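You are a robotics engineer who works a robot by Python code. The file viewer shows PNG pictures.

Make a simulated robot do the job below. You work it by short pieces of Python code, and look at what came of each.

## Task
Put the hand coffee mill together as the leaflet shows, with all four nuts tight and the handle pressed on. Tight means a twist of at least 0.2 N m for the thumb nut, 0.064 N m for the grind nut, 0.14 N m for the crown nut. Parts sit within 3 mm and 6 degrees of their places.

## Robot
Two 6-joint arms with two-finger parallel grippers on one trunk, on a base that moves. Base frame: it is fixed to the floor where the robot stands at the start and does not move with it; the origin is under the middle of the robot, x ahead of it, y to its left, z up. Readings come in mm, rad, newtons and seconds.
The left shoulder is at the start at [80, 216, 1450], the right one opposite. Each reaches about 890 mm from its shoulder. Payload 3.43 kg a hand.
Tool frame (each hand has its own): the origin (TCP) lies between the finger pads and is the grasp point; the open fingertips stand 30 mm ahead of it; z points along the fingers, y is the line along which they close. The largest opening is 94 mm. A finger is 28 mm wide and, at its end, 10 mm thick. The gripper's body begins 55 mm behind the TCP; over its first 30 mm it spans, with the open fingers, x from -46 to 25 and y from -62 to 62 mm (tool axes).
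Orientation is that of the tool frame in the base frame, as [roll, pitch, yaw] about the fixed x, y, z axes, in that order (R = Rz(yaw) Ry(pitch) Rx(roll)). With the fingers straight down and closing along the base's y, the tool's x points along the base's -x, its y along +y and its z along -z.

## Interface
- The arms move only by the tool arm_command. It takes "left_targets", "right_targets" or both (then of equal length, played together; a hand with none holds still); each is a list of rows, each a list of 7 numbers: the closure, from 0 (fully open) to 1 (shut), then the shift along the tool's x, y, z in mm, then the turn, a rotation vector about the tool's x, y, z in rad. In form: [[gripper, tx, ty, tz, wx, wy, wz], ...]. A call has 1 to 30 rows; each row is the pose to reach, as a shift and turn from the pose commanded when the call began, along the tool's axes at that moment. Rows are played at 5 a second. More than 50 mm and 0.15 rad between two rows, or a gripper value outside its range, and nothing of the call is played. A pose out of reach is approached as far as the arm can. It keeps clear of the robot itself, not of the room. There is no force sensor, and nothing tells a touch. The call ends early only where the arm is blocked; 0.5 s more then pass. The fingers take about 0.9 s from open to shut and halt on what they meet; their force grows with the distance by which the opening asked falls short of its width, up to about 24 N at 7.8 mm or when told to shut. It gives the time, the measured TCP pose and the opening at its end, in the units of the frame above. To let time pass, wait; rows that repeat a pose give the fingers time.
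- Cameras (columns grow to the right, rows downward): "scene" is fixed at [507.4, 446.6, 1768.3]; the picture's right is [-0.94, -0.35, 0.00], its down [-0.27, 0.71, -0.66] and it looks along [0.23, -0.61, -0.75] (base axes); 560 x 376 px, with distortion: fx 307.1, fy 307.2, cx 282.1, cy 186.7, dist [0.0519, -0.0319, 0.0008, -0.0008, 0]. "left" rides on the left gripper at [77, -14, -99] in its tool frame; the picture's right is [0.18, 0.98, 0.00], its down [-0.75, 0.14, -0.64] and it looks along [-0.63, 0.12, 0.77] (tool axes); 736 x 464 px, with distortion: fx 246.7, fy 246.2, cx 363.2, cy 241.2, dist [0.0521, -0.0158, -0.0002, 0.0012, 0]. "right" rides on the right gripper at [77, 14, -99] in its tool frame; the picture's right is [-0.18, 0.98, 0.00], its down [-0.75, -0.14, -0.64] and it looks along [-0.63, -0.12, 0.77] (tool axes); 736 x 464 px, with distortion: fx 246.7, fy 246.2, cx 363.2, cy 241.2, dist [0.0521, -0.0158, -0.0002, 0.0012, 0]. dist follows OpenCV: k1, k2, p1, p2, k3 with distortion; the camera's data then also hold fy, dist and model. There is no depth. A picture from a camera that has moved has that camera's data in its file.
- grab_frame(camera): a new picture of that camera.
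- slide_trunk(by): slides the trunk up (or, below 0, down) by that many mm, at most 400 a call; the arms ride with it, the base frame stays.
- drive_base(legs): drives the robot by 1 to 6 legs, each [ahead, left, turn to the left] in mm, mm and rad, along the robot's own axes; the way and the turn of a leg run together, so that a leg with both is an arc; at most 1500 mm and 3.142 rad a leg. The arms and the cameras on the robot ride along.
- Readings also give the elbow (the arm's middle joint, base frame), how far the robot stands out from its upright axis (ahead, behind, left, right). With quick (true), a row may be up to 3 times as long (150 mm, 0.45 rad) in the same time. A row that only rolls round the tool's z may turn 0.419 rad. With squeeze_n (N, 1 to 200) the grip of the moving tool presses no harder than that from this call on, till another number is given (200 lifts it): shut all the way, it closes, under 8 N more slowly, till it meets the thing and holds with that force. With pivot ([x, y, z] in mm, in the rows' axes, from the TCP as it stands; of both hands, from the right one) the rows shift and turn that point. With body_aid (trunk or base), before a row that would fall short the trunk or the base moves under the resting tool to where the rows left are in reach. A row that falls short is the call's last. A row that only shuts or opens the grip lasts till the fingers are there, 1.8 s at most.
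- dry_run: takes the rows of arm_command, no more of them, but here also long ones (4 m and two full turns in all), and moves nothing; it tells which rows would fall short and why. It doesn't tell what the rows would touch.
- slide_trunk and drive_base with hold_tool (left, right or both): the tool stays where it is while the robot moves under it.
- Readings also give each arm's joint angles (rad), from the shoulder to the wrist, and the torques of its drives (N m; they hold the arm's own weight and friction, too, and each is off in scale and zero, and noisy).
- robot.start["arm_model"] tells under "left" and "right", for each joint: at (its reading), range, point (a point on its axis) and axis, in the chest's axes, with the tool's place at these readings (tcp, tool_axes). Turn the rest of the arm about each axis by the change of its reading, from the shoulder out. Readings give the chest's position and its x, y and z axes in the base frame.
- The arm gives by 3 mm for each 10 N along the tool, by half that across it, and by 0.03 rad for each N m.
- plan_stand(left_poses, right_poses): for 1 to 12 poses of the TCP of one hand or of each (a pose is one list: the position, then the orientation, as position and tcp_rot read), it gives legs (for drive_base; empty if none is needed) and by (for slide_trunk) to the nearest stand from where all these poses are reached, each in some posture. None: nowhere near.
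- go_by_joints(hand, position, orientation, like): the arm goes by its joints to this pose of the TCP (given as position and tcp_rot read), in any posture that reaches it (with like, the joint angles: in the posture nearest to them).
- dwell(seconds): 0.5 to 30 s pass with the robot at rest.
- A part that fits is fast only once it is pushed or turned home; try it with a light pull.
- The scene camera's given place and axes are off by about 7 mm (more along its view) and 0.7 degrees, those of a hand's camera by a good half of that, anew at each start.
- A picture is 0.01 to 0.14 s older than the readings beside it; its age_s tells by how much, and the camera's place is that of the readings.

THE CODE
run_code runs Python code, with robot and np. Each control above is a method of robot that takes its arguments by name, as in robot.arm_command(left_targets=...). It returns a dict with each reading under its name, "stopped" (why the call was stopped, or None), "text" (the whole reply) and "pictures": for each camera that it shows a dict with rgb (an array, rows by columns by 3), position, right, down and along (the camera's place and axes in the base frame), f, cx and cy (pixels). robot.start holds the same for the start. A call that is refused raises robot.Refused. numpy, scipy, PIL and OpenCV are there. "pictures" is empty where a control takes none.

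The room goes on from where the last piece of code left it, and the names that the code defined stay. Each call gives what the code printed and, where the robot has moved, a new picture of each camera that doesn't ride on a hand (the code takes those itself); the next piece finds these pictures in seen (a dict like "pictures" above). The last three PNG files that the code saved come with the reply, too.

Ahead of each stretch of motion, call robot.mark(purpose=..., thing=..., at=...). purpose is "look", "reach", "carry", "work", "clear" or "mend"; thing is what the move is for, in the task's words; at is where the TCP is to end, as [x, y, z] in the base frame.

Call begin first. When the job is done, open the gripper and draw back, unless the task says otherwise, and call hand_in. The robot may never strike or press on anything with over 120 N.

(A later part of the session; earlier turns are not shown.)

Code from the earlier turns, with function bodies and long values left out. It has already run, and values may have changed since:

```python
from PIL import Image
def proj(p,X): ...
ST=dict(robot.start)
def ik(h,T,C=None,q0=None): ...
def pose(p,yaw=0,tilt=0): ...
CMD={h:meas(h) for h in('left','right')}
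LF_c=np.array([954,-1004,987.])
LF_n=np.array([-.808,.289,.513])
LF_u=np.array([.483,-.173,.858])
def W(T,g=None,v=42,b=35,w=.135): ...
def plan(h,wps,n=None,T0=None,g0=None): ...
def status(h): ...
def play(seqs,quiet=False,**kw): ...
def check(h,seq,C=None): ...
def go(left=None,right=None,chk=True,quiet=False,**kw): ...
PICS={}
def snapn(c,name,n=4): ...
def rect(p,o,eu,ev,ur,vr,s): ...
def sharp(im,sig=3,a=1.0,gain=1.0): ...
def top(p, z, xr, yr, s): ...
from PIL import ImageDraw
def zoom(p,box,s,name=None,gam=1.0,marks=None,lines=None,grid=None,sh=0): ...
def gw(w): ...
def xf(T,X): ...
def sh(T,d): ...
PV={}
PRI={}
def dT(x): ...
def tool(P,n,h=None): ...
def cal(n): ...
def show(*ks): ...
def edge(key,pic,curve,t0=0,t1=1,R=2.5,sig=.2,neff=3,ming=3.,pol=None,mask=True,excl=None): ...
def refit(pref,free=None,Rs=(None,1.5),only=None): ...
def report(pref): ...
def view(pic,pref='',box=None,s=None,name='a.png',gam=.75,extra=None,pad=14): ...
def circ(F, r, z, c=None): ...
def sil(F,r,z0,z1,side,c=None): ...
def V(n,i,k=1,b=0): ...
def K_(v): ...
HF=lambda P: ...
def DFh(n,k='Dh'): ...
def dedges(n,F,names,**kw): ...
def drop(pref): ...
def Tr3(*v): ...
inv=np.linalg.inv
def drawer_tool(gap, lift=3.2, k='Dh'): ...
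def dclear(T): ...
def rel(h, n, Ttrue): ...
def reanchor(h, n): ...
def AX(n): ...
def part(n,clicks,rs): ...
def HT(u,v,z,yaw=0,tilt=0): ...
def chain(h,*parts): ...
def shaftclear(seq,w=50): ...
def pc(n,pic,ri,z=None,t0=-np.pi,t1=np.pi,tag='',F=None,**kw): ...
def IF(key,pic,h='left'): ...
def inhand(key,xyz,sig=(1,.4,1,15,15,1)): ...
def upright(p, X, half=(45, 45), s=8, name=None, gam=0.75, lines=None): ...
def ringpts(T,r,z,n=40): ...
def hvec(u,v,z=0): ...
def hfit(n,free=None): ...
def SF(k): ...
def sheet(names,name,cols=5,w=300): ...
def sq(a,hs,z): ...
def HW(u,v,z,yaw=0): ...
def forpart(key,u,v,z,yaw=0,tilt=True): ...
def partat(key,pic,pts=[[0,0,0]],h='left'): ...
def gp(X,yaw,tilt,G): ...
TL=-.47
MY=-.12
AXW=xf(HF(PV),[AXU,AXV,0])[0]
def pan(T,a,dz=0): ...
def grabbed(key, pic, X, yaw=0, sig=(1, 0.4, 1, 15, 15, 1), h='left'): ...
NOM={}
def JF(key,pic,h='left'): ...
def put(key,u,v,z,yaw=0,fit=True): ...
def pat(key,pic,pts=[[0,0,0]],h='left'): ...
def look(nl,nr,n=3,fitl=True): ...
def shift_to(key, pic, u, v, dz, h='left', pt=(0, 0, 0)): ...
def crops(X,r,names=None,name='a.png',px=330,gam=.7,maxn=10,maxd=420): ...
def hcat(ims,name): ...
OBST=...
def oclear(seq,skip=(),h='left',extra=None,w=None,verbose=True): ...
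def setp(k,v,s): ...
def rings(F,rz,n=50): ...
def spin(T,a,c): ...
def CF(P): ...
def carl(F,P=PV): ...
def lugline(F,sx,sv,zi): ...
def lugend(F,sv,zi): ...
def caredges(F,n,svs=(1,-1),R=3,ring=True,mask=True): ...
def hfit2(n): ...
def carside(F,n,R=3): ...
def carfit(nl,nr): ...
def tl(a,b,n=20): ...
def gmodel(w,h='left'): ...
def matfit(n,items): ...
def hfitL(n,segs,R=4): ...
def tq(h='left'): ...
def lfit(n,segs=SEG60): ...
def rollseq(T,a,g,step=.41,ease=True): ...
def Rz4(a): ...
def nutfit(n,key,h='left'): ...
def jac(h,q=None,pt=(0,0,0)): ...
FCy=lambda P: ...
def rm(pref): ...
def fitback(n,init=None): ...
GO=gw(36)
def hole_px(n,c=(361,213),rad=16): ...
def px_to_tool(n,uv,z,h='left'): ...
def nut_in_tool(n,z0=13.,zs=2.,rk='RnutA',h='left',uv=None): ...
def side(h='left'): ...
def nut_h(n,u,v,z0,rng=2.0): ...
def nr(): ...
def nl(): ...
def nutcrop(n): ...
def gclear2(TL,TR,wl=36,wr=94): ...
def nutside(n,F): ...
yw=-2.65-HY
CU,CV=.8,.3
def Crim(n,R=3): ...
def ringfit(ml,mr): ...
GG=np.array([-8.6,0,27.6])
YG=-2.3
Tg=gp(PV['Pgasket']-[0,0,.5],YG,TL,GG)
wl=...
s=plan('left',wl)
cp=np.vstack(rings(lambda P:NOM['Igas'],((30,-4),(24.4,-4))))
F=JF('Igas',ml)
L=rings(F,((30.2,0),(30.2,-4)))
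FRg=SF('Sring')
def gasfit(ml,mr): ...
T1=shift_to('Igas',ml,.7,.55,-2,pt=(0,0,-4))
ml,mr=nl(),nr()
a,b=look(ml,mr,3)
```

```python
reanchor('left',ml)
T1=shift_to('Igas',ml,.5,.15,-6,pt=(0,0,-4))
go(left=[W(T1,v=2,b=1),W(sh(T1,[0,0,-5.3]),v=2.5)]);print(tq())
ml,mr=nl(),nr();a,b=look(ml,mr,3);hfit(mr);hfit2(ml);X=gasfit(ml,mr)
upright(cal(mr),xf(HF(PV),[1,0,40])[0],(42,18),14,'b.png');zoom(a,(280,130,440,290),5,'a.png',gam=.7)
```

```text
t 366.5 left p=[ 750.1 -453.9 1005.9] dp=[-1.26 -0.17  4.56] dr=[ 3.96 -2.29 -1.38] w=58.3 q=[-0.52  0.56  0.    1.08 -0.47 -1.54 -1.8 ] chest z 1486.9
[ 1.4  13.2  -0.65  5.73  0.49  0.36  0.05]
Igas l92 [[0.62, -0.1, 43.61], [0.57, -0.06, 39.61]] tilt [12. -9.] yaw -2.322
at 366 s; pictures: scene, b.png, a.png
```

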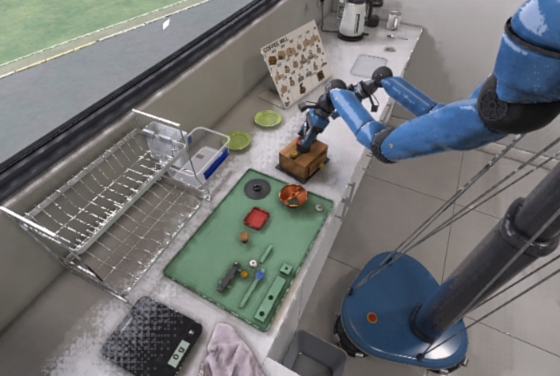

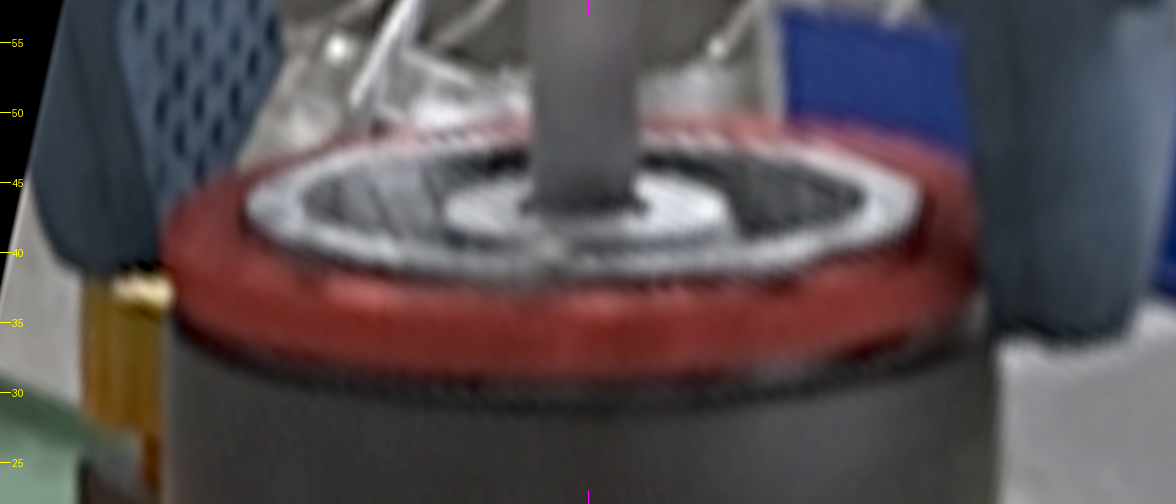

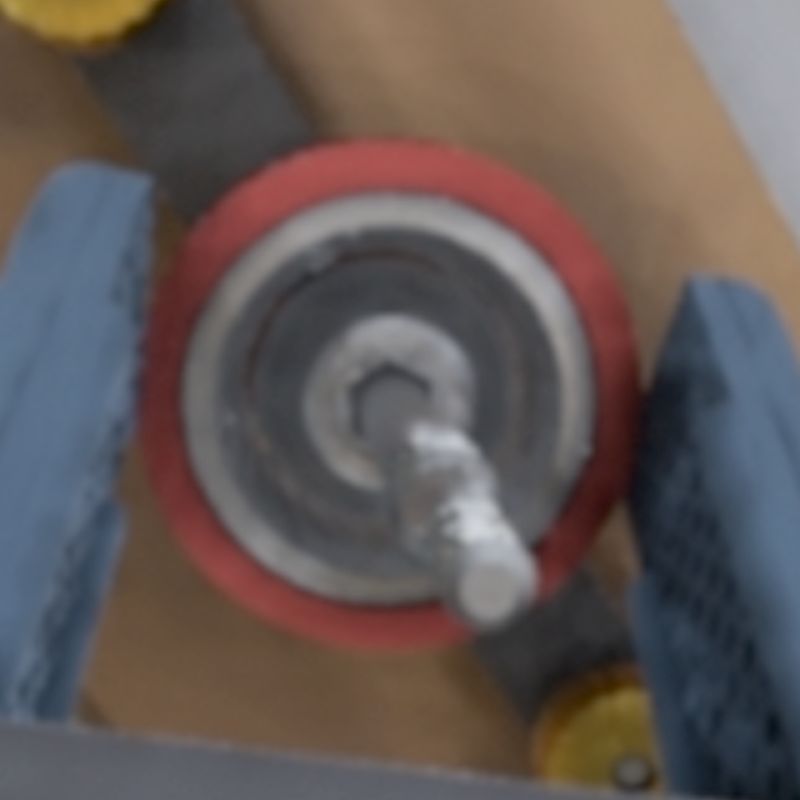

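```python
play({'left':[(sh(CMD['left'],[0,0,2]),gw(63)),(sh(CMD['left'],[0,0,4]),gw(68)),(sh(CMD['left'],[0,0,4]),gw(68))]});print(tq())
ml,mr=nl(),nr();a,b=look(ml,mr,3);hfit(mr);hfit2(ml)
upright(cal(mr),xf(HF(PV),[1,0,40])[0],(46,18),13,'b.png',lines=rings(SF('Scar'),((30.2,4),)));zoom(a,(280,130,440,290),5,'a.png',gam=.7)
```

```text
t 367.3 left p=[ 750.2 -453.8 1005.4] dp=[-1.16 -0.07  0.06] dr=[-0.91 -2.64 -4.66] w=67.9 q=[-0.52  0.56  0.    1.1  -0.46 -1.55 -1.81] chest z 1486.0
[ 1.5  16.22 -0.65  8.87 -0.32  0.35 -0.13]
at 367 s; pictures: scene, b.png, a.png
```

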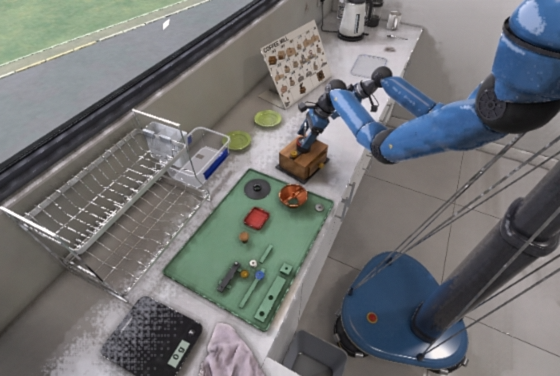

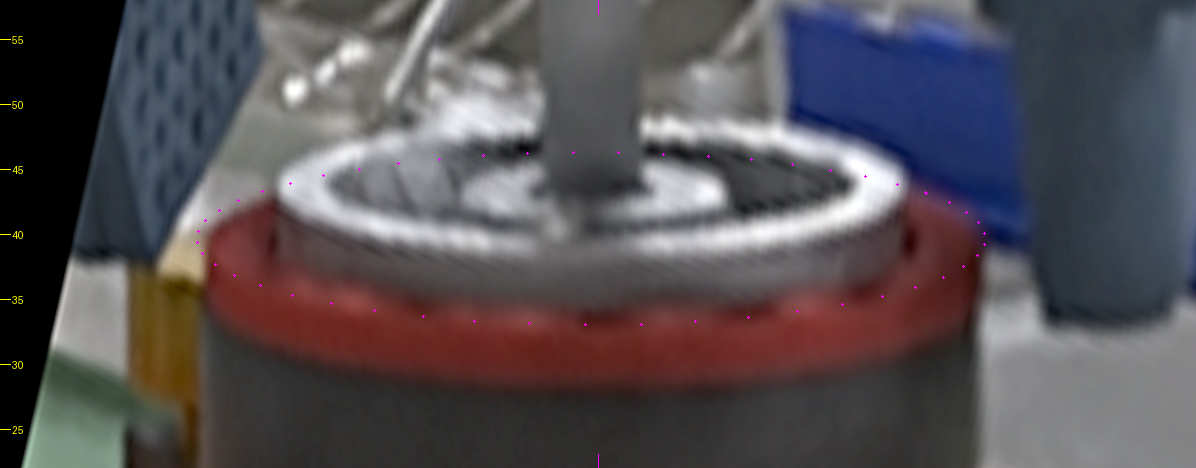

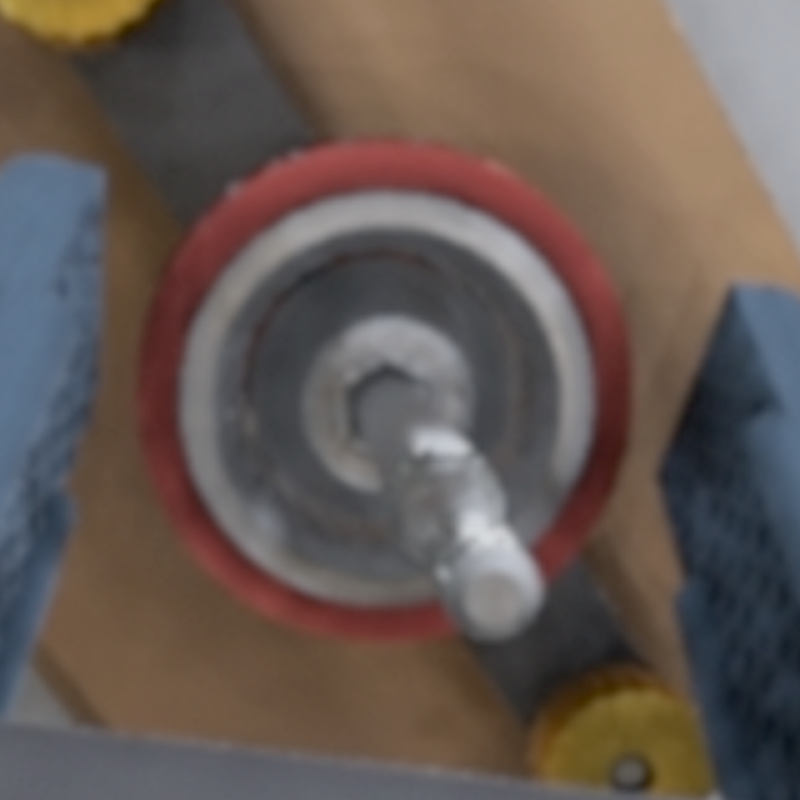

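```python
for z in (1100,1120,1130,1140):
    print(z,[ (t,ik('left',pose([AXW[0],AXW[1],z],-1.897,t),q0=[-.4,.7,0,1.2,0,-1.9,-1.2])[0][5].round(2),round(ik('left',pose([AXW[0],AXW[1],z],-1.897,t),q0=[-.4,.7,0,1.2,0,-1.9,-1.2])[1],1)) for t in (0,.15)])
def hopl(F,P=PV,yaw=0):
    out=rings(F,((53.5,0),(10,0),(7.3,0),(30,-42.3),(24.4,-42.3)),50);u=np.linspace(0,1,20)[:,None]
    out.append(xf(F(P)@Rz4(yaw),np.vstack([np.array([sx*4.5,sv*11,-7])+np.array([0,sv*38,0])*u for sx in(1,-1) for sv in(1,-1)])));return out
ims=[]
for n in ('l60','l63','l76'):
    L=[proj(cal(n),l) for l in hopl(AX('Phopper'),yaw=MY)];L=[L[0],np.vstack(L[1:3]),np.vstack(L[3:5]),L[5]];al=np.vstack(L);w=np.ptp(al,axis=0).max()+12;c=(al.max(0)+al.min(0))/2
    ims.append(zoom(PICS[n],(*(c-w/2),*(c+w/2)),560/w,None,gam=.6,lines=L))
hcat(ims,'a.png')
for n in ('r6','r11','r21'): tool(PV,n)
hcat([upright(cal(n),PV['Phopper']-[0,0,20],(62,40),6) for n in ('r21','r23')],'b.png')
```

```text
1100 [(0, np.float64(-1.91), np.float64(0.0)), (0.15, np.float64(-1.88), np.float64(0.0))]
1120 [(0, np.float64(-1.96), np.float64(0.0)), (0.15, np.float64(-1.93), np.float64(0.0))]
1130 [(0, np.float64(-1.99), np.float64(0.0)), (0.15, np.float64(-1.96), np.float64(0.0))]
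1140 [(0, np.float64(-2.01), np.float64(1.2)), (0.15, np.float64(-1.98), np.float64(0.0))]
at 367 s; pictures: a.png, b.png
```

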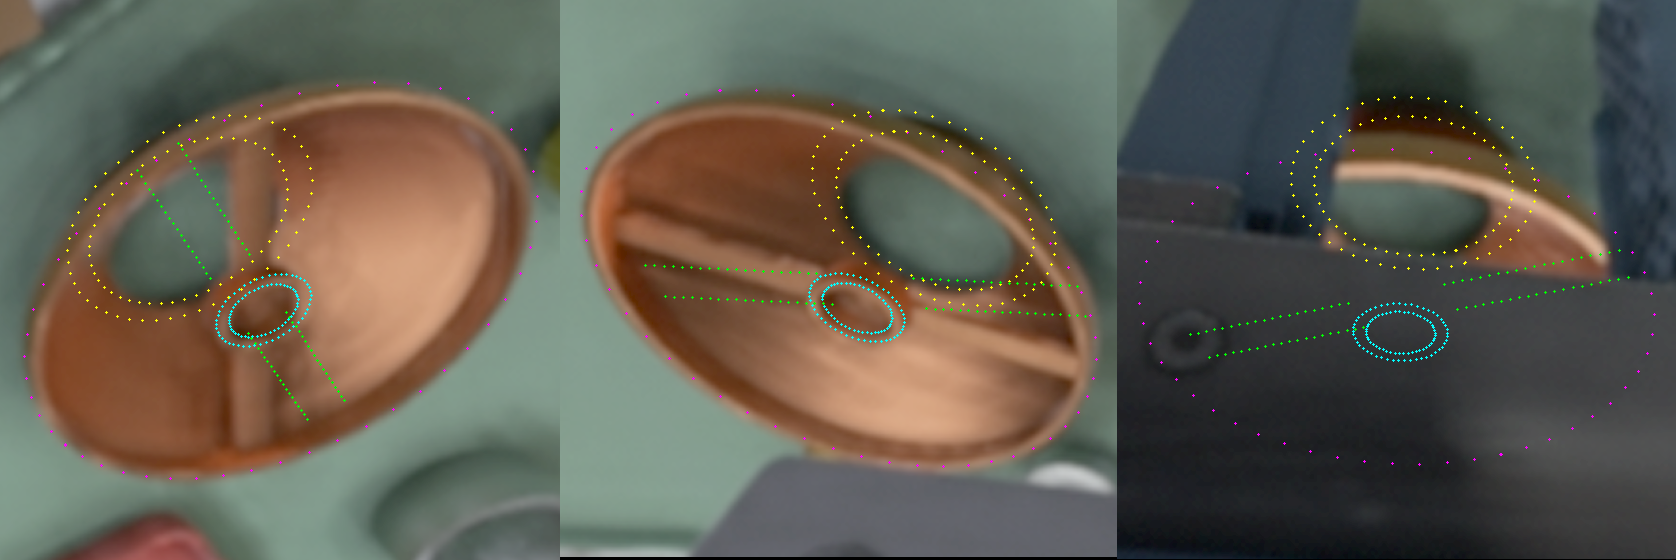

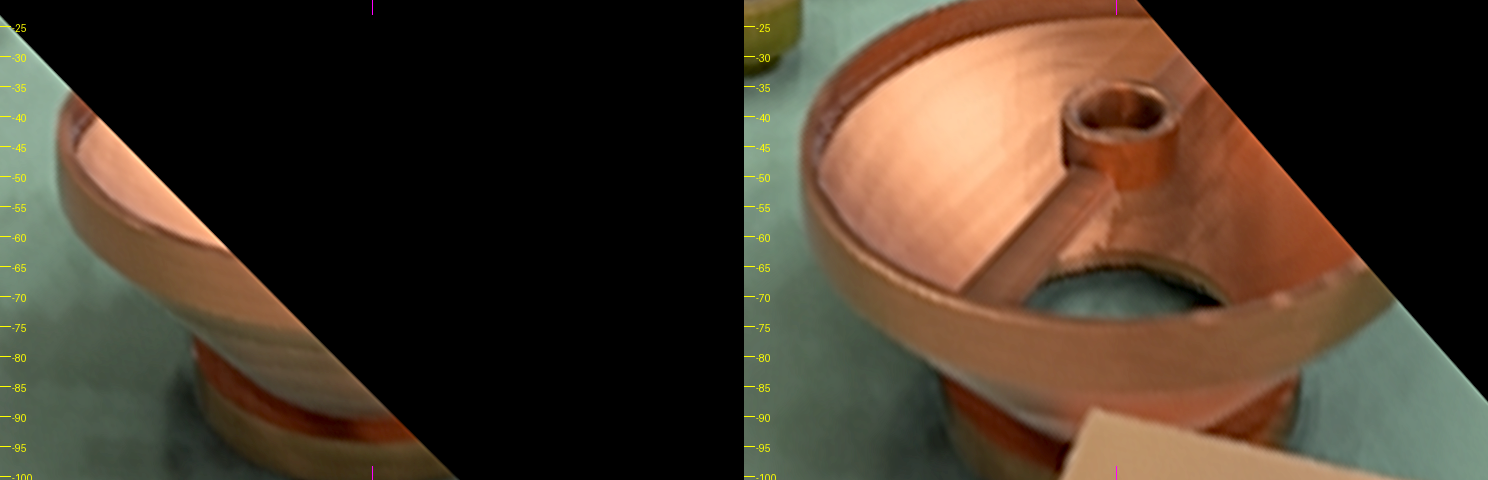

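```python
rm('C_hopper')
p=cal('l63');im=top(p,888,(665,785),(-300,-180),5);Image.fromarray(im).save('c.png')
p=cal('l60');im2=top(p,888,(665,785),(-300,-180),5);hcat([Image.fromarray(im),Image.fromarray(im2),Image.fromarray(top(cal('l53'),888,(665,785),(-300,-180),5))],'c.png')
```

```text
at 367 s; pictures: c.png
```

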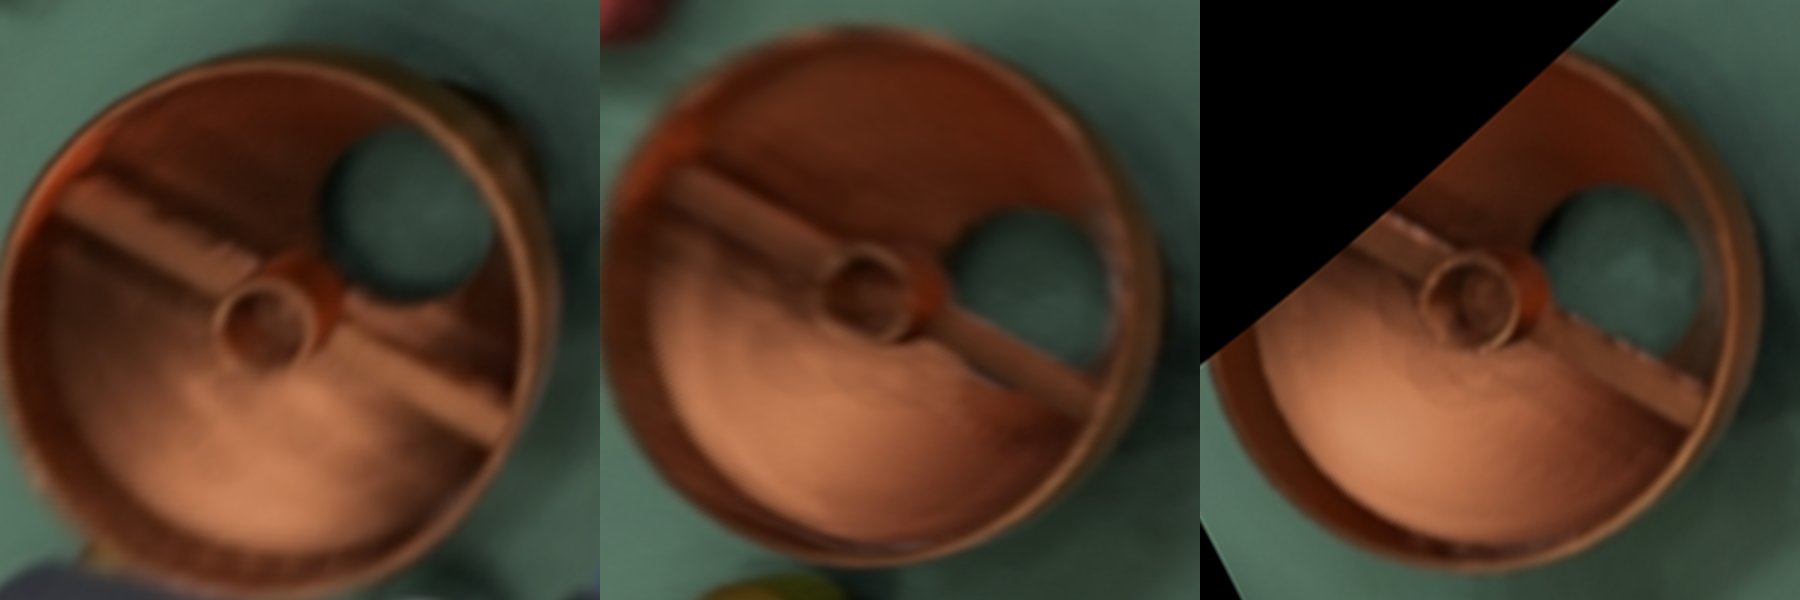

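```python
print(status('left'));print(status('right'))
print([k for k in PV if 'hopper' in k], PV['Phopper'],PV['Rhopper'])
```

```text
left p=[ 750.2 -453.8 1005.4] dp=[-1.16 -0.07  0.06] dr=[-0.91 -2.64 -4.66] w=67.9 q=[-0.52  0.56  0.    1.1  -0.46 -1.55 -1.81]
right p=[ 670.1 -667.3 1016.7] dp=[-2.29 -1.24  0.36] dr=[-1.2  -0.03 -2.45] w=93.8 q=[ 0.1   0.14  0.    1.66  0.33 -1.17 -0.5 ]
['Phopper', 'Rhopper', 'Qhopper'] [ 725.21 -239.88  894.36] [9.7  7.77]
at 367 s; pictures: none, as the robot has not moved
```

```python
print(PV['Qhopper'])
print([k for k in PICS][:30])
crops((725,-240,880),70,px=300,name='a.png')
import os;print([f for f in os.listdir('.') if f.endswith('png')])
```

```text
[52.1  50.    0.26]
['s0', 'l0', 'r0', 'l1', 'r1', 'l2', 'r2', 'r3', 'r4', 'l3', 'r5', 'l4', 'r6', 'l5', 'l6', 'l7', 's1', 'r7', 'l8', 's2', 'l9', 's3', 'r8', 'l10', 's4', 'r9', 'l11', 's5', 'r10', 'l12']
['r.png', 'a.png', 'c.png', 's.png', 's2.png', 'l.png', 'c1.png', 'b.png']
at 367 s; pictures: a.png
```

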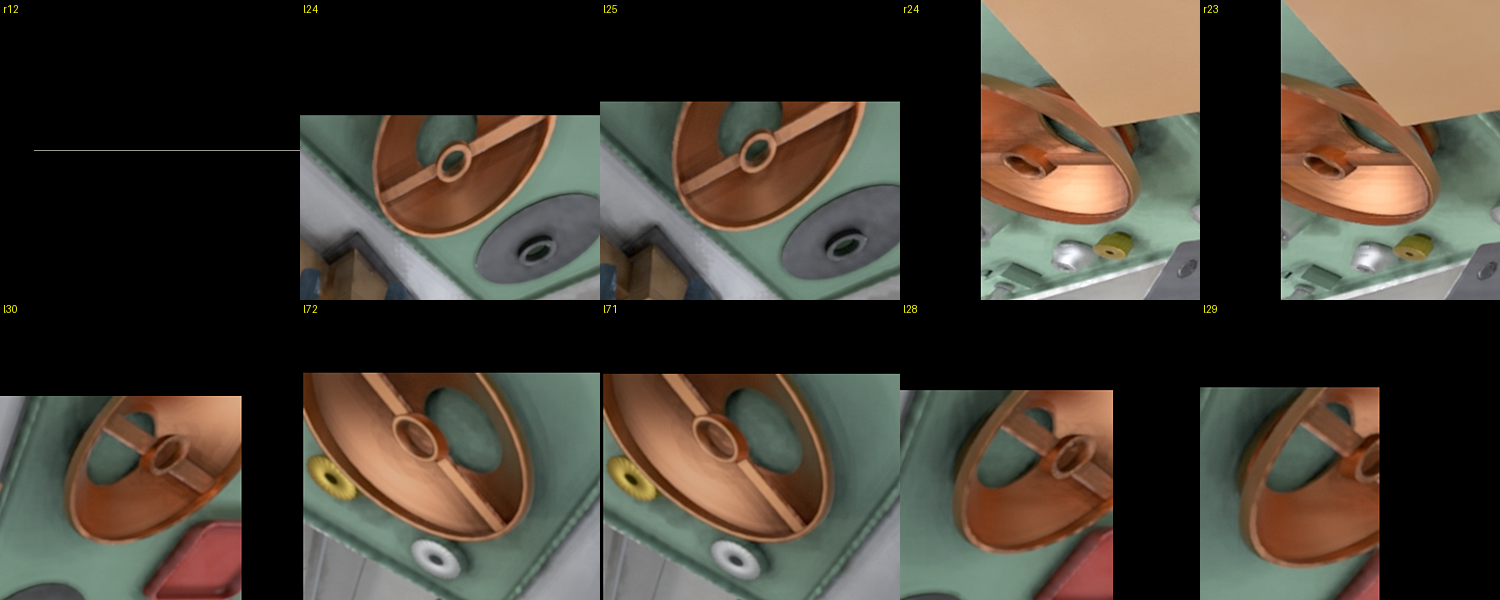

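```python
names=[k for k in PICS if k[0] in 'lr'][:24]
S=Image.new('RGB',(6*300,4*190));dr=ImageDraw.Draw(S)
for i,n in enumerate(names):
    S.paste(Image.fromarray(PICS[n]['rgb']).resize((300,190)),((i%6)*300,(i//6)*190));dr.text(((i%6)*300+3,(i//6)*190+3),n,fill=(255,255,0))
S.save('a.png')
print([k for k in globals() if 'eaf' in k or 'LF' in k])
```

```text
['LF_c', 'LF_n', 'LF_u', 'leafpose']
at 367 s; pictures: a.png
```

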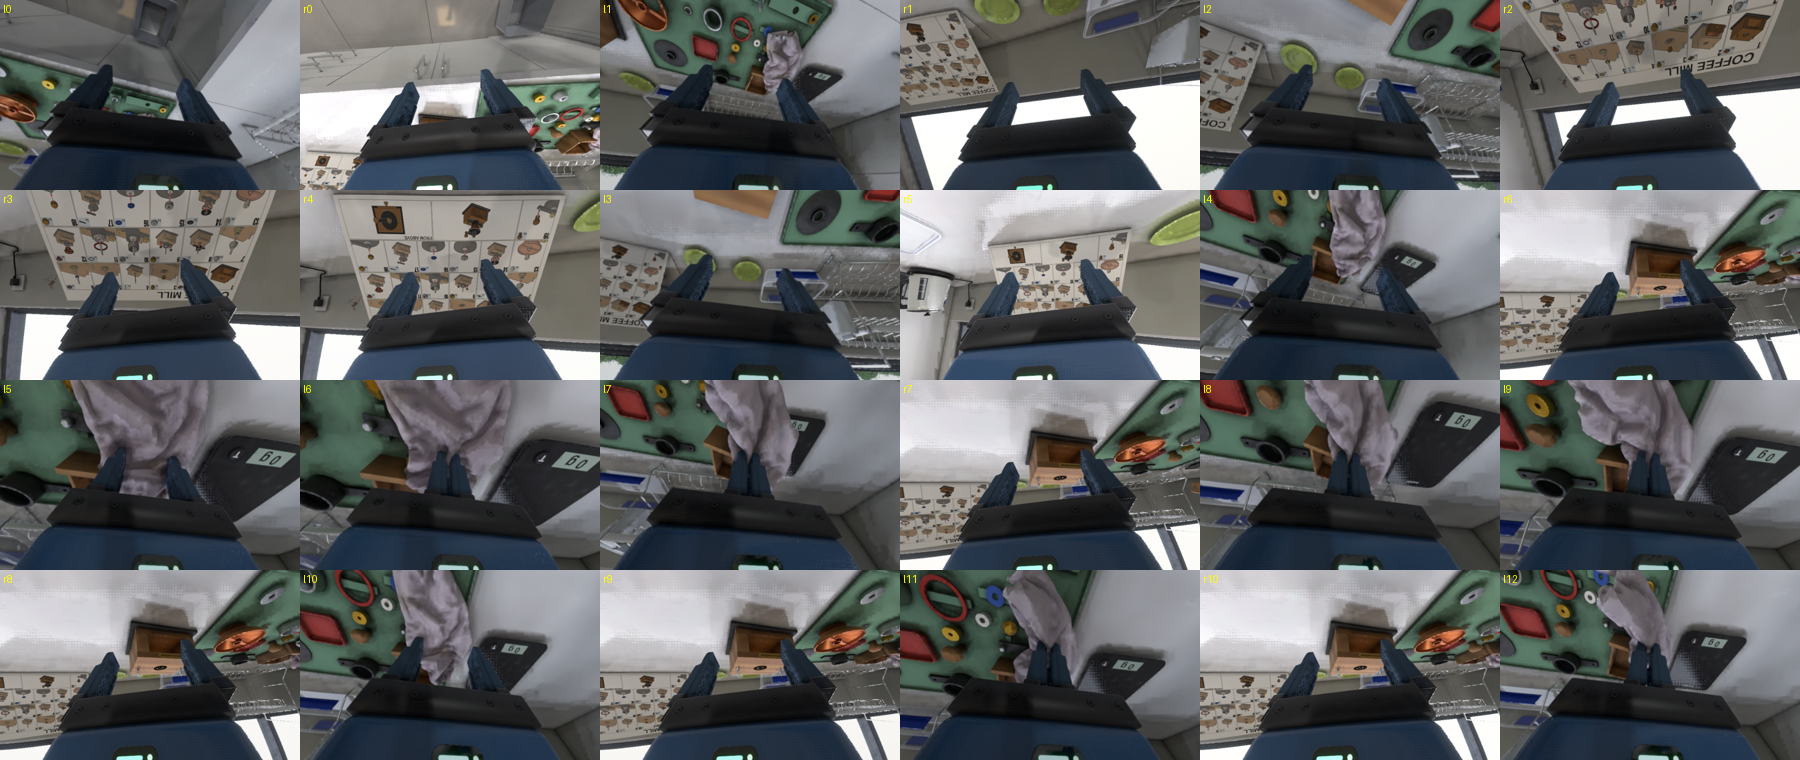

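```python
print(LF_c,LF_n,LF_u)
n=np.array(LF_n,float);u=np.array(LF_u,float);c=np.array(LF_c,float)
rt=np.cross(u,n)
if rt[1]>0: rt=-rt
for nm,fn in (('r3','a.png'),('r4','b.png')):
    im=rect(PICS[nm],c,rt,-u,(-230,230),(-200,230),3.4)
    Image.fromarray((255*(sharp(im,3,.6)/255.)**.8).astype(np.uint8)).save(fn)
```

```text
[  954. -1004.   987.] [-0.81  0.29  0.51] [ 0.48 -0.17  0.86]
at 367 s; pictures: a.png, b.png
```

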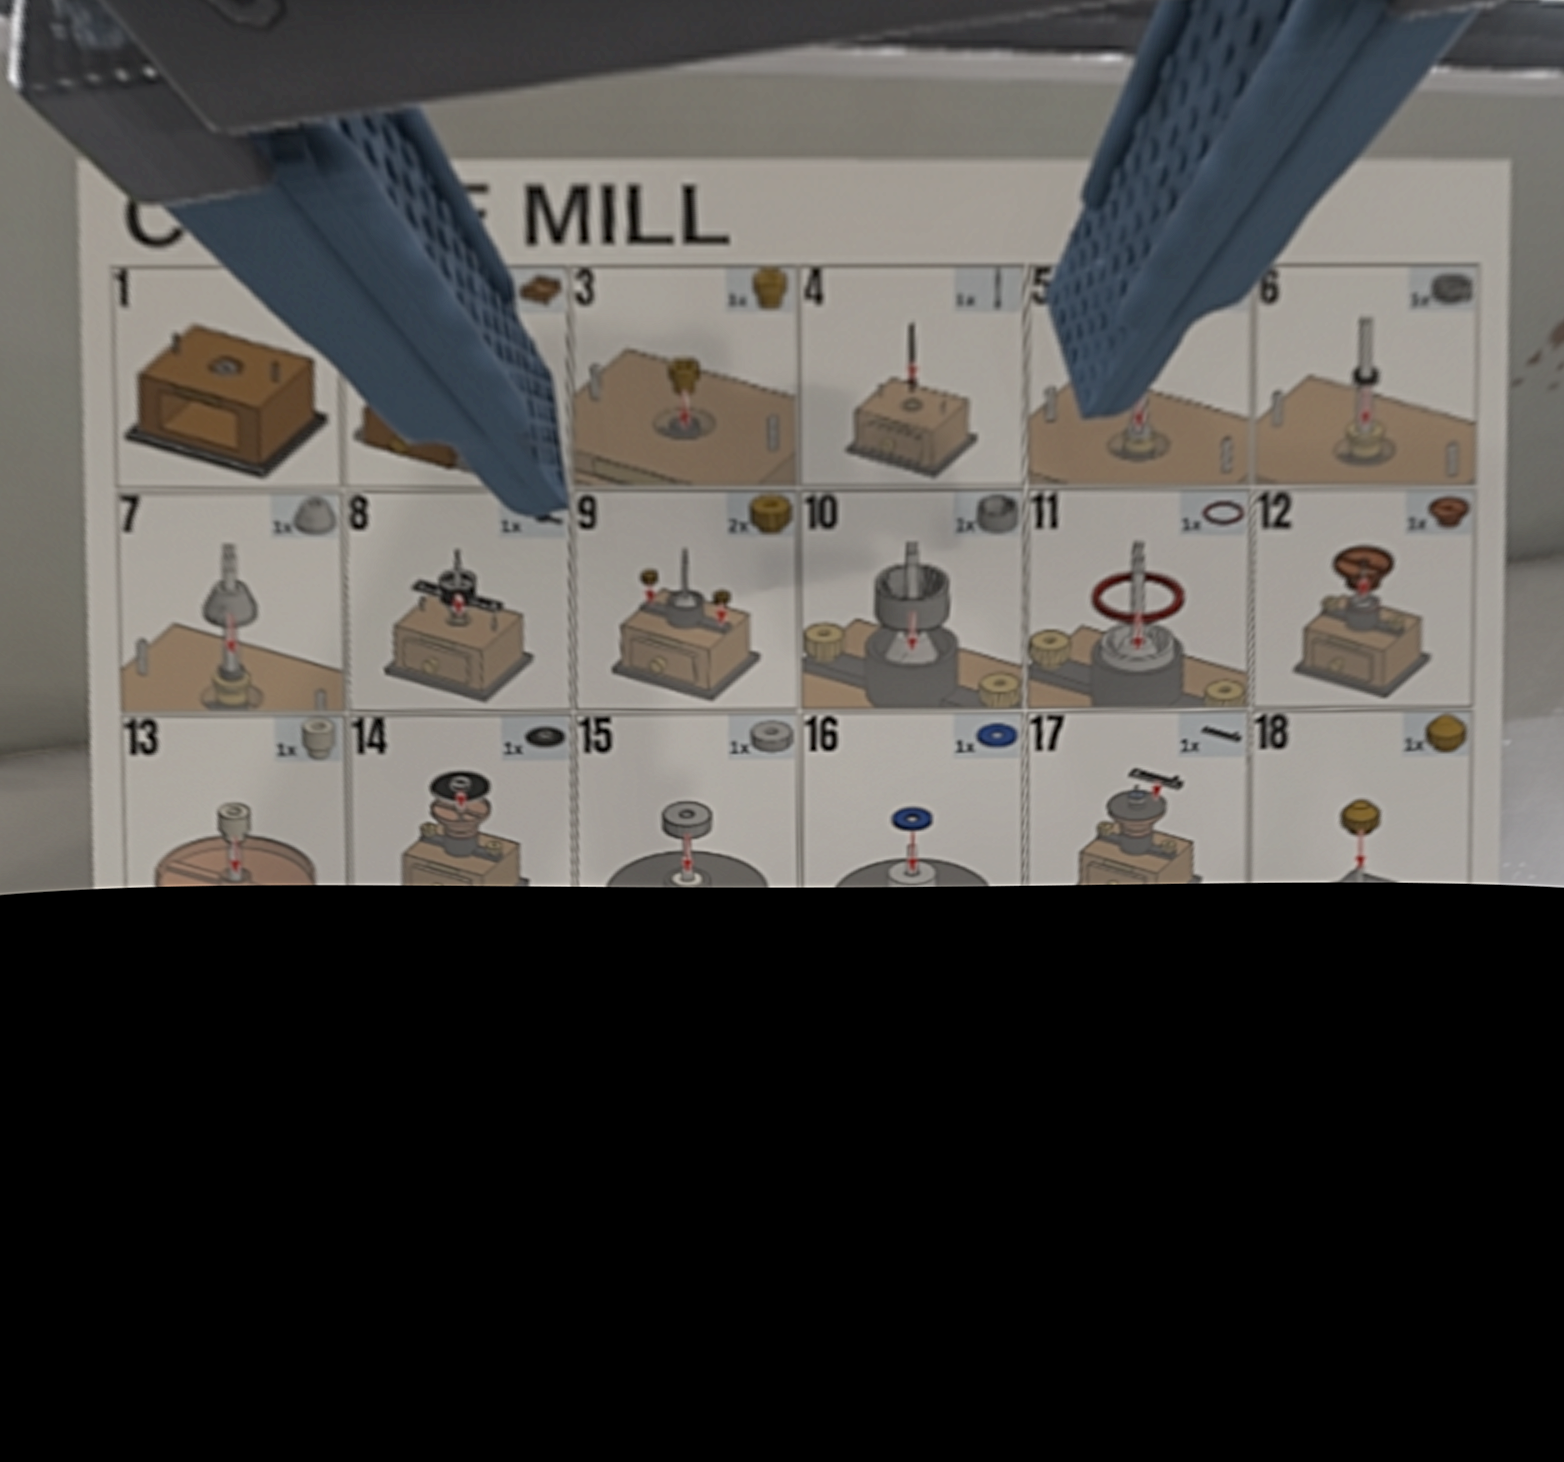

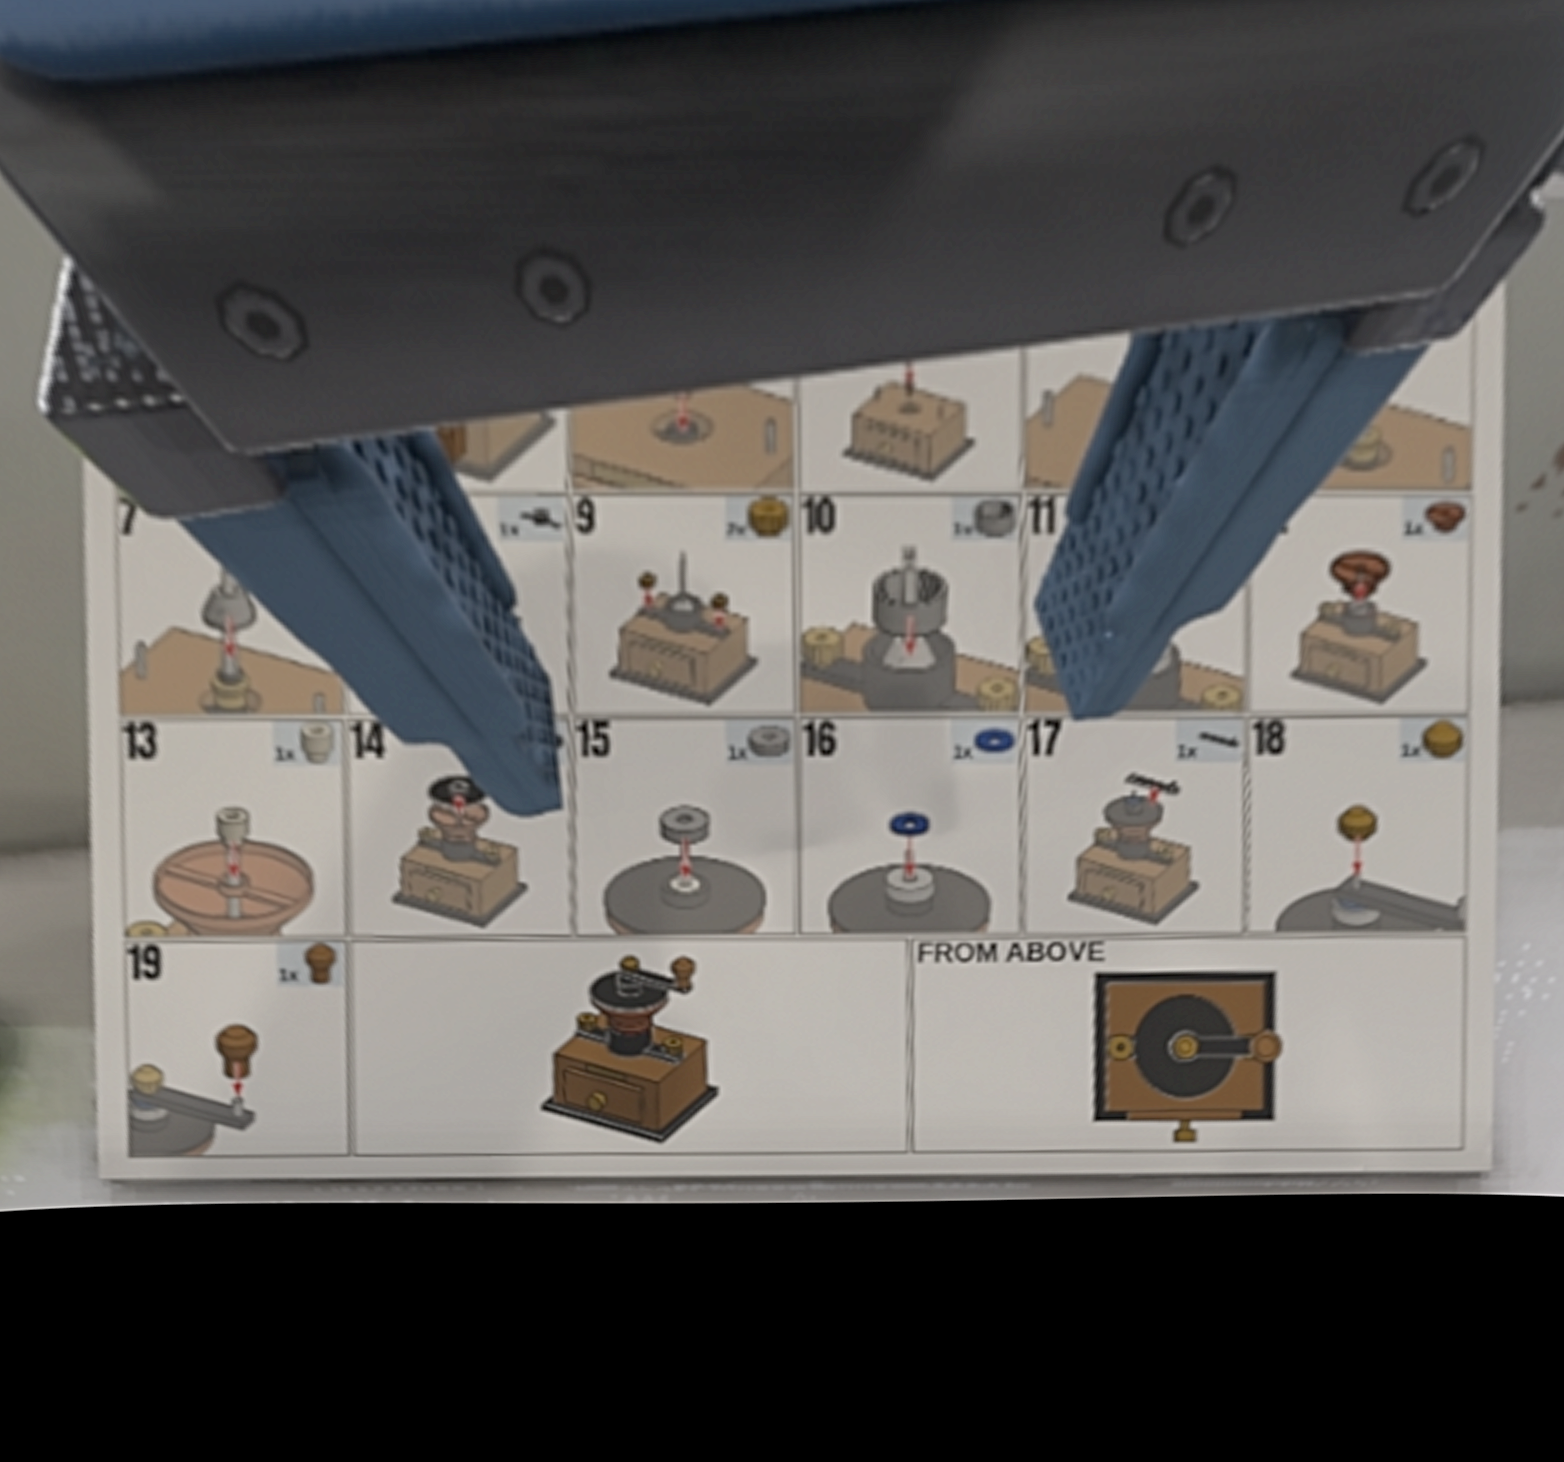

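```python
GH=(-2,0.3,20);YH=-2.07
Xh=np.array([725.2,-239.9,894.6])
Tp=gp(Xh,YH,0,GH)
Tb=CMD['left']@Tr3(0,0,-80)
print(Tb[:3,3])
wps=[W(Tb,b=25),W(pose((690,-350,1050),-2.4,-.3),g=gw(50)),W(sh(Tp,(0,0,75)),g=GO,b=25),W(sh(Tp,(0,0,30)),g=GO,v=30)]
seq=plan('left',wps);oclear(seq);print(check('left',seq))
```

```text
[ 719.49 -471.45 1076.55]
11 rows {'shaft': (3.8, 2), 'mring': (16.1, 0), 'hopper': (20.0, 10), 'mcar': (20.0, 0)}
(np.float64(1.3631063553257928e-10), 5, array([-0.01,  0.24,  0.  ,  1.47,  0.  , -1.71, -1.73]))
at 367 s; pictures: none, as the robot has not moved
```

```python
Tb=CMD['left']@Tr3(0,0,-88)
wps=[W(Tb,b=20),W(pose((675,-385,1085),-2.5,-.35),g=gw(55),b=40),W(sh(Tp,(0,0,80)),g=GO,b=25),W(sh(Tp,(0,0,30)),g=GO,v=30)]
seq=plan('left',wps);c=oclear(seq);print(check('left',seq))
if c>8:
    robot.mark(purpose='reach',thing='hopper',at=[float(x) for x in Tp[:3,3]])
    go(left=wps)
    n=nl();m=nr();look(n,m);print(n,m)
    Image.fromarray(PICS[n]['rgb']).resize((1472,928),Image.BICUBIC).save('a.png')
```

```text
11 rows {'shaft': (15.0, 2), 'mring': (17.2, 0), 'hopper': (20.0, 10), 'mcar': (21.4, 0)}
(np.float64(1.1803764775370152e-11), 2, array([-0.01,  0.24,  0.  ,  1.47,  0.  , -1.71, -1.73]))
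t 370.4 left p=[ 725.5 -237.5  943.2] dp=[-0.39  0.5  -1.4 ] dr=[-5.24 -1.22 -5.59] w=36.4 q=[-0.01  0.23  0.    1.47  0.   -1.7  -1.74] chest z 1486.1
l94 r79
at 370 s; pictures: scene, a.png
```

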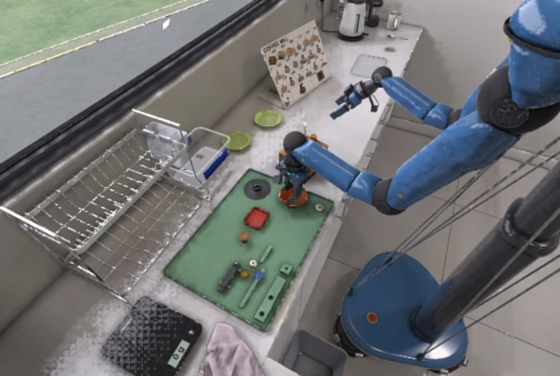

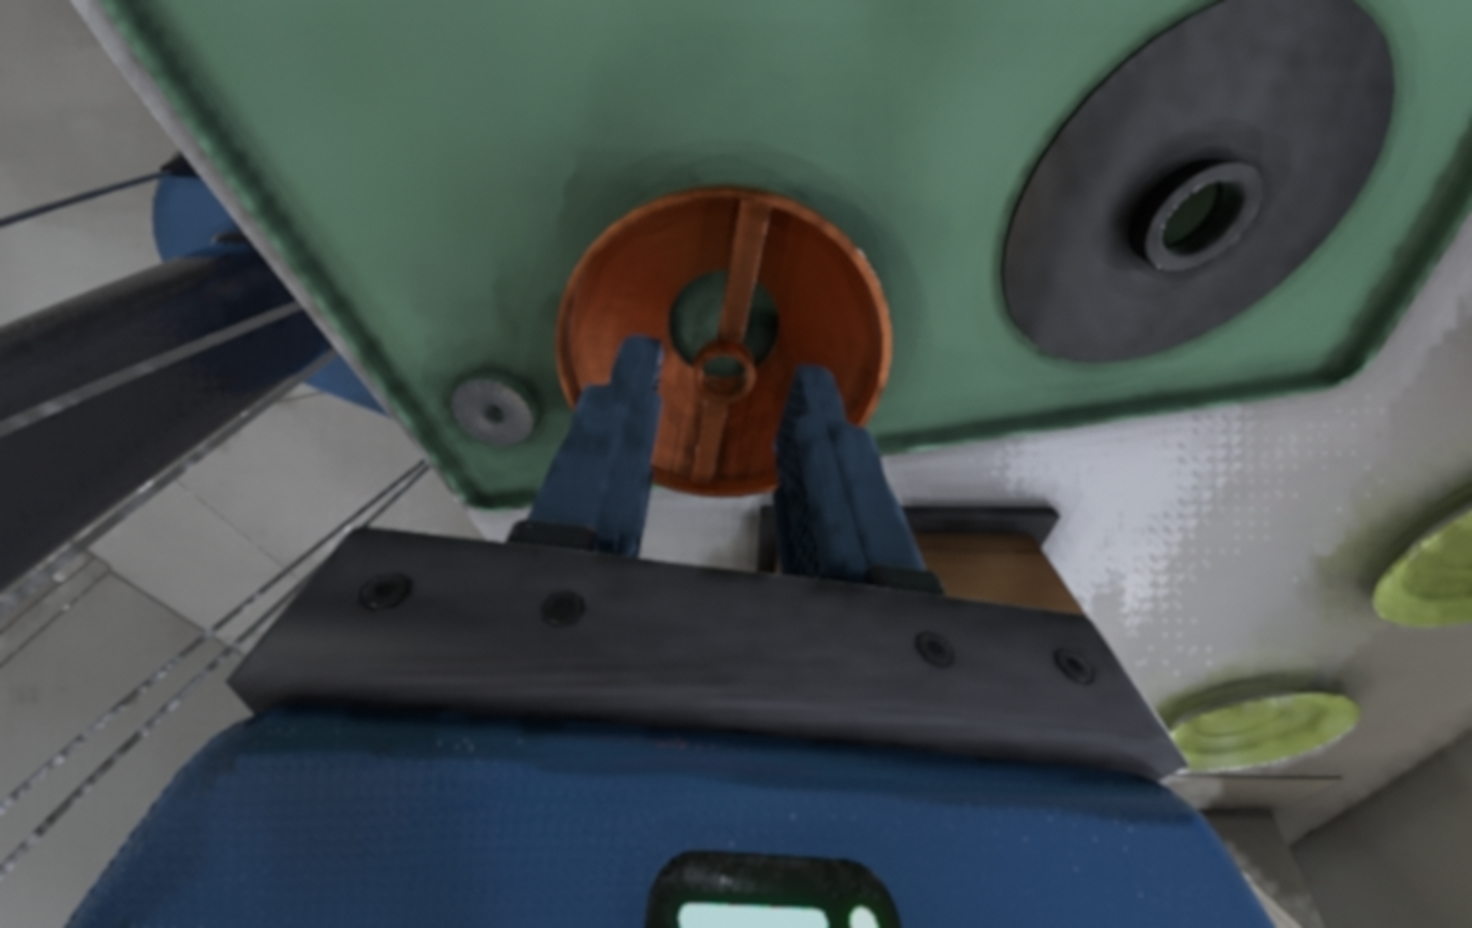

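```python
view('l94','none',box=(265,80,460,260),extra=hopl(AX('Phopper'),yaw=-.5),name='a.png')
Image.fromarray(top(cal('l94'),894.6,(660,790),(-305,-175),8)).save('b.png')
```

```text
at 370 s; pictures: a.png, b.png
```

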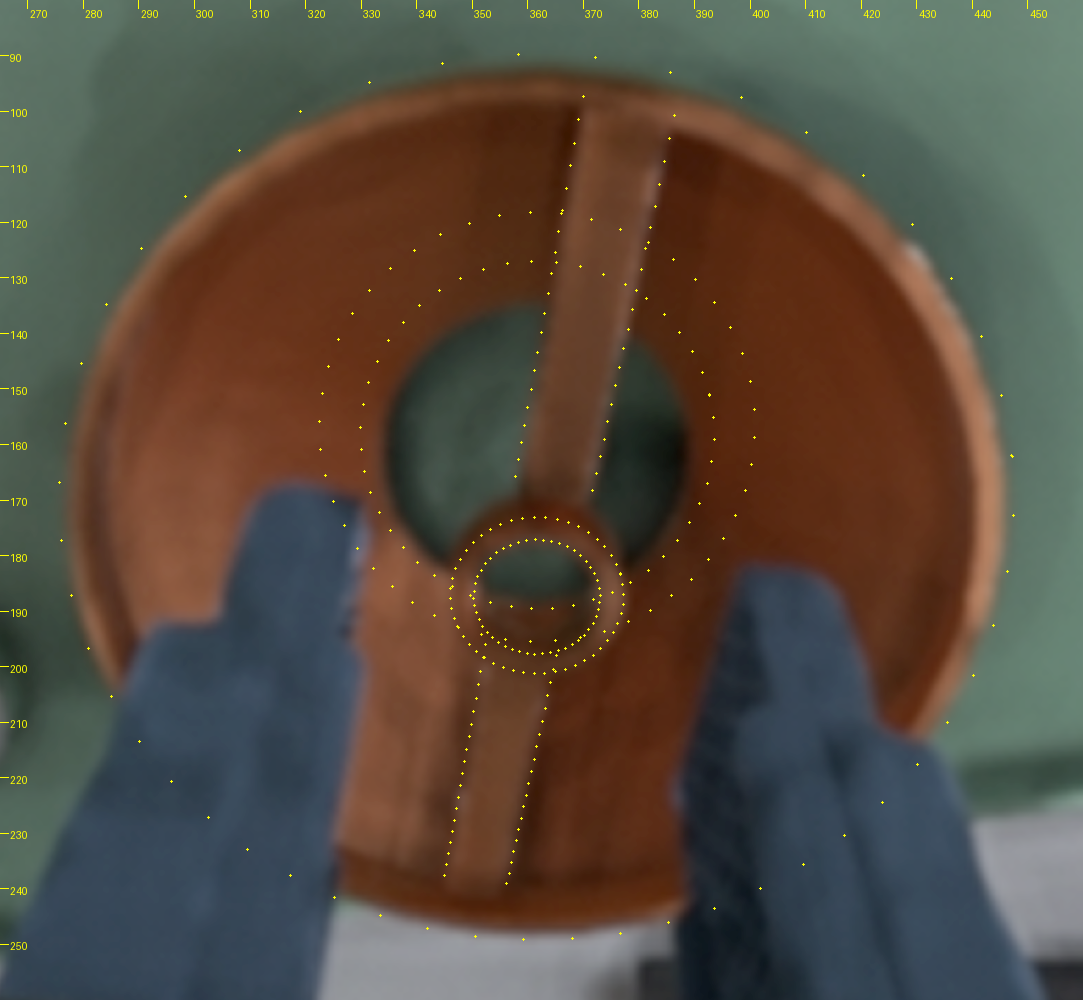

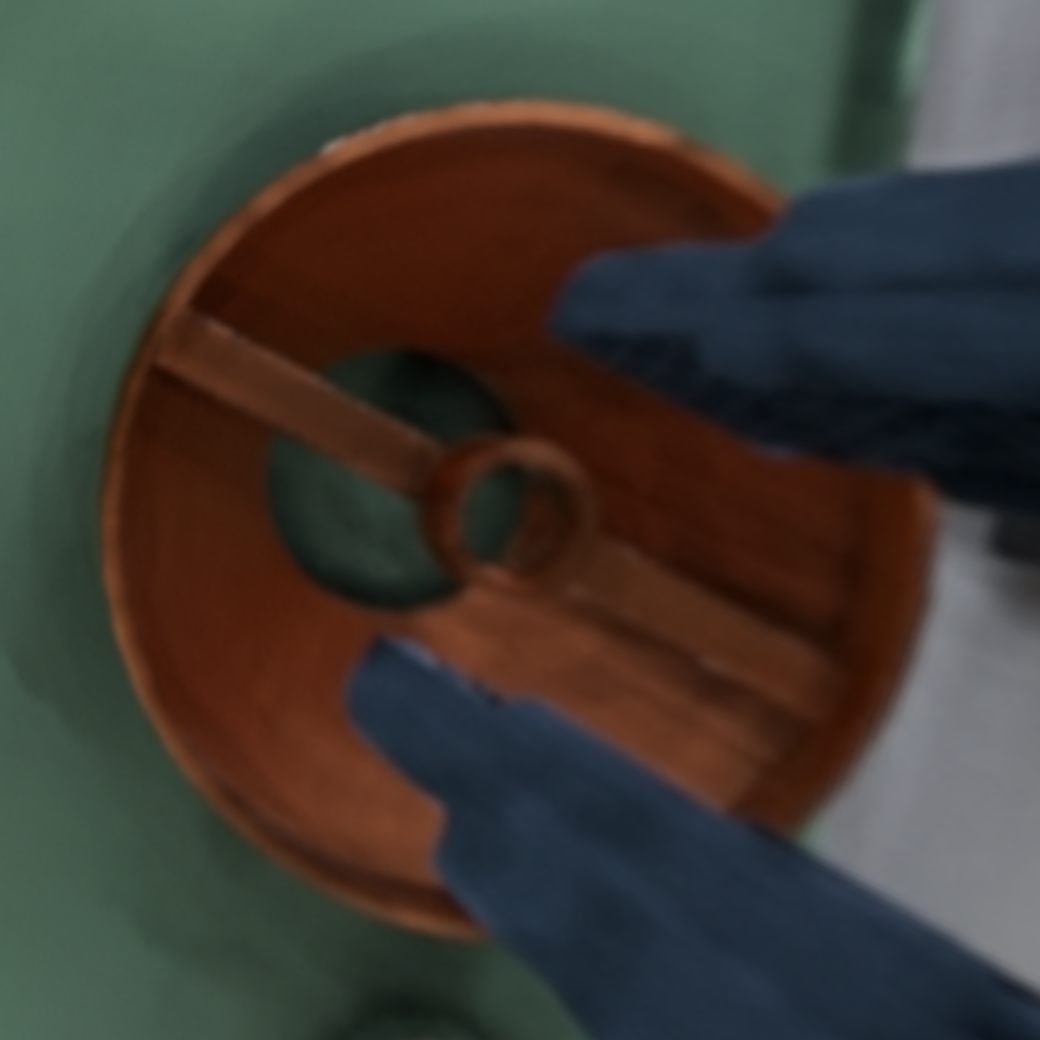

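```python
n='l94';FHo=AX('Phopper')
setp('Phopper',[725.2,-239.9,894.6],[1.5,1.5,1]);setp('Qhopper',[52.1,50,0],[.6,.8,.01])
edge('Ho_l94_a',n,circ(FHo,V('Qhopper',0),K_(0)),.7,1.9,R=2.5,mask=False,neff=4)
edge('Ho_l94_b',n,circ(FHo,V('Qhopper',0),K_(0)),-1.75,-.7,R=2.5,mask=False,neff=4)
edge('Ho_l94_c',n,circ(FHo,V('Qhopper',0),K_(0)),2.8,3.45,R=2.5,mask=False,neff=3)
edge('Ho_l94_d',n,circ(FHo,V('Qhopper',1),K_(0)),-1.5,1.5,R=2,mask=False,neff=4,ming=1.5)
edge('Ho_l94_e',n,circ(FHo,V('Rhopper',1),K_(0)),-1.3,1.3,R=2,mask=False,neff=3,ming=1.5)
refit('Ho_l94',free=['Phopper','Qhopper','Rhopper'],only=lambda k:k.startswith('Ho_'));report('Ho_');show('Phopper','Qhopper','Rhopper')
view(n,'Ho_',box=(265,80,460,260),extra=rings(FHo,((10,0),(18,-32))),name='a.png')
print(xf(inv(tool(PV,n)),PV['Phopper']))
```

```text
Ho_l94_a:47 -0.00/0.31 | Ho_l94_b:50 -0.06/0.27 | Ho_l94_c:29 +0.09/0.08 | Ho_l94_d:37 +0.03/0.59 | Ho_l94_e:19 -0.02/0.33
Phopper [ 725.03 -239.69  894.68] +- [0.14 0.4  0.77]
Qhopper [52.4  49.65  0.  ] +- [0.28 0.28 0.01]
Rhopper [10.    7.13] +- [2.   0.11]
[[-3.4   0.6  47.26]]
at 370 s; pictures: a.png
```

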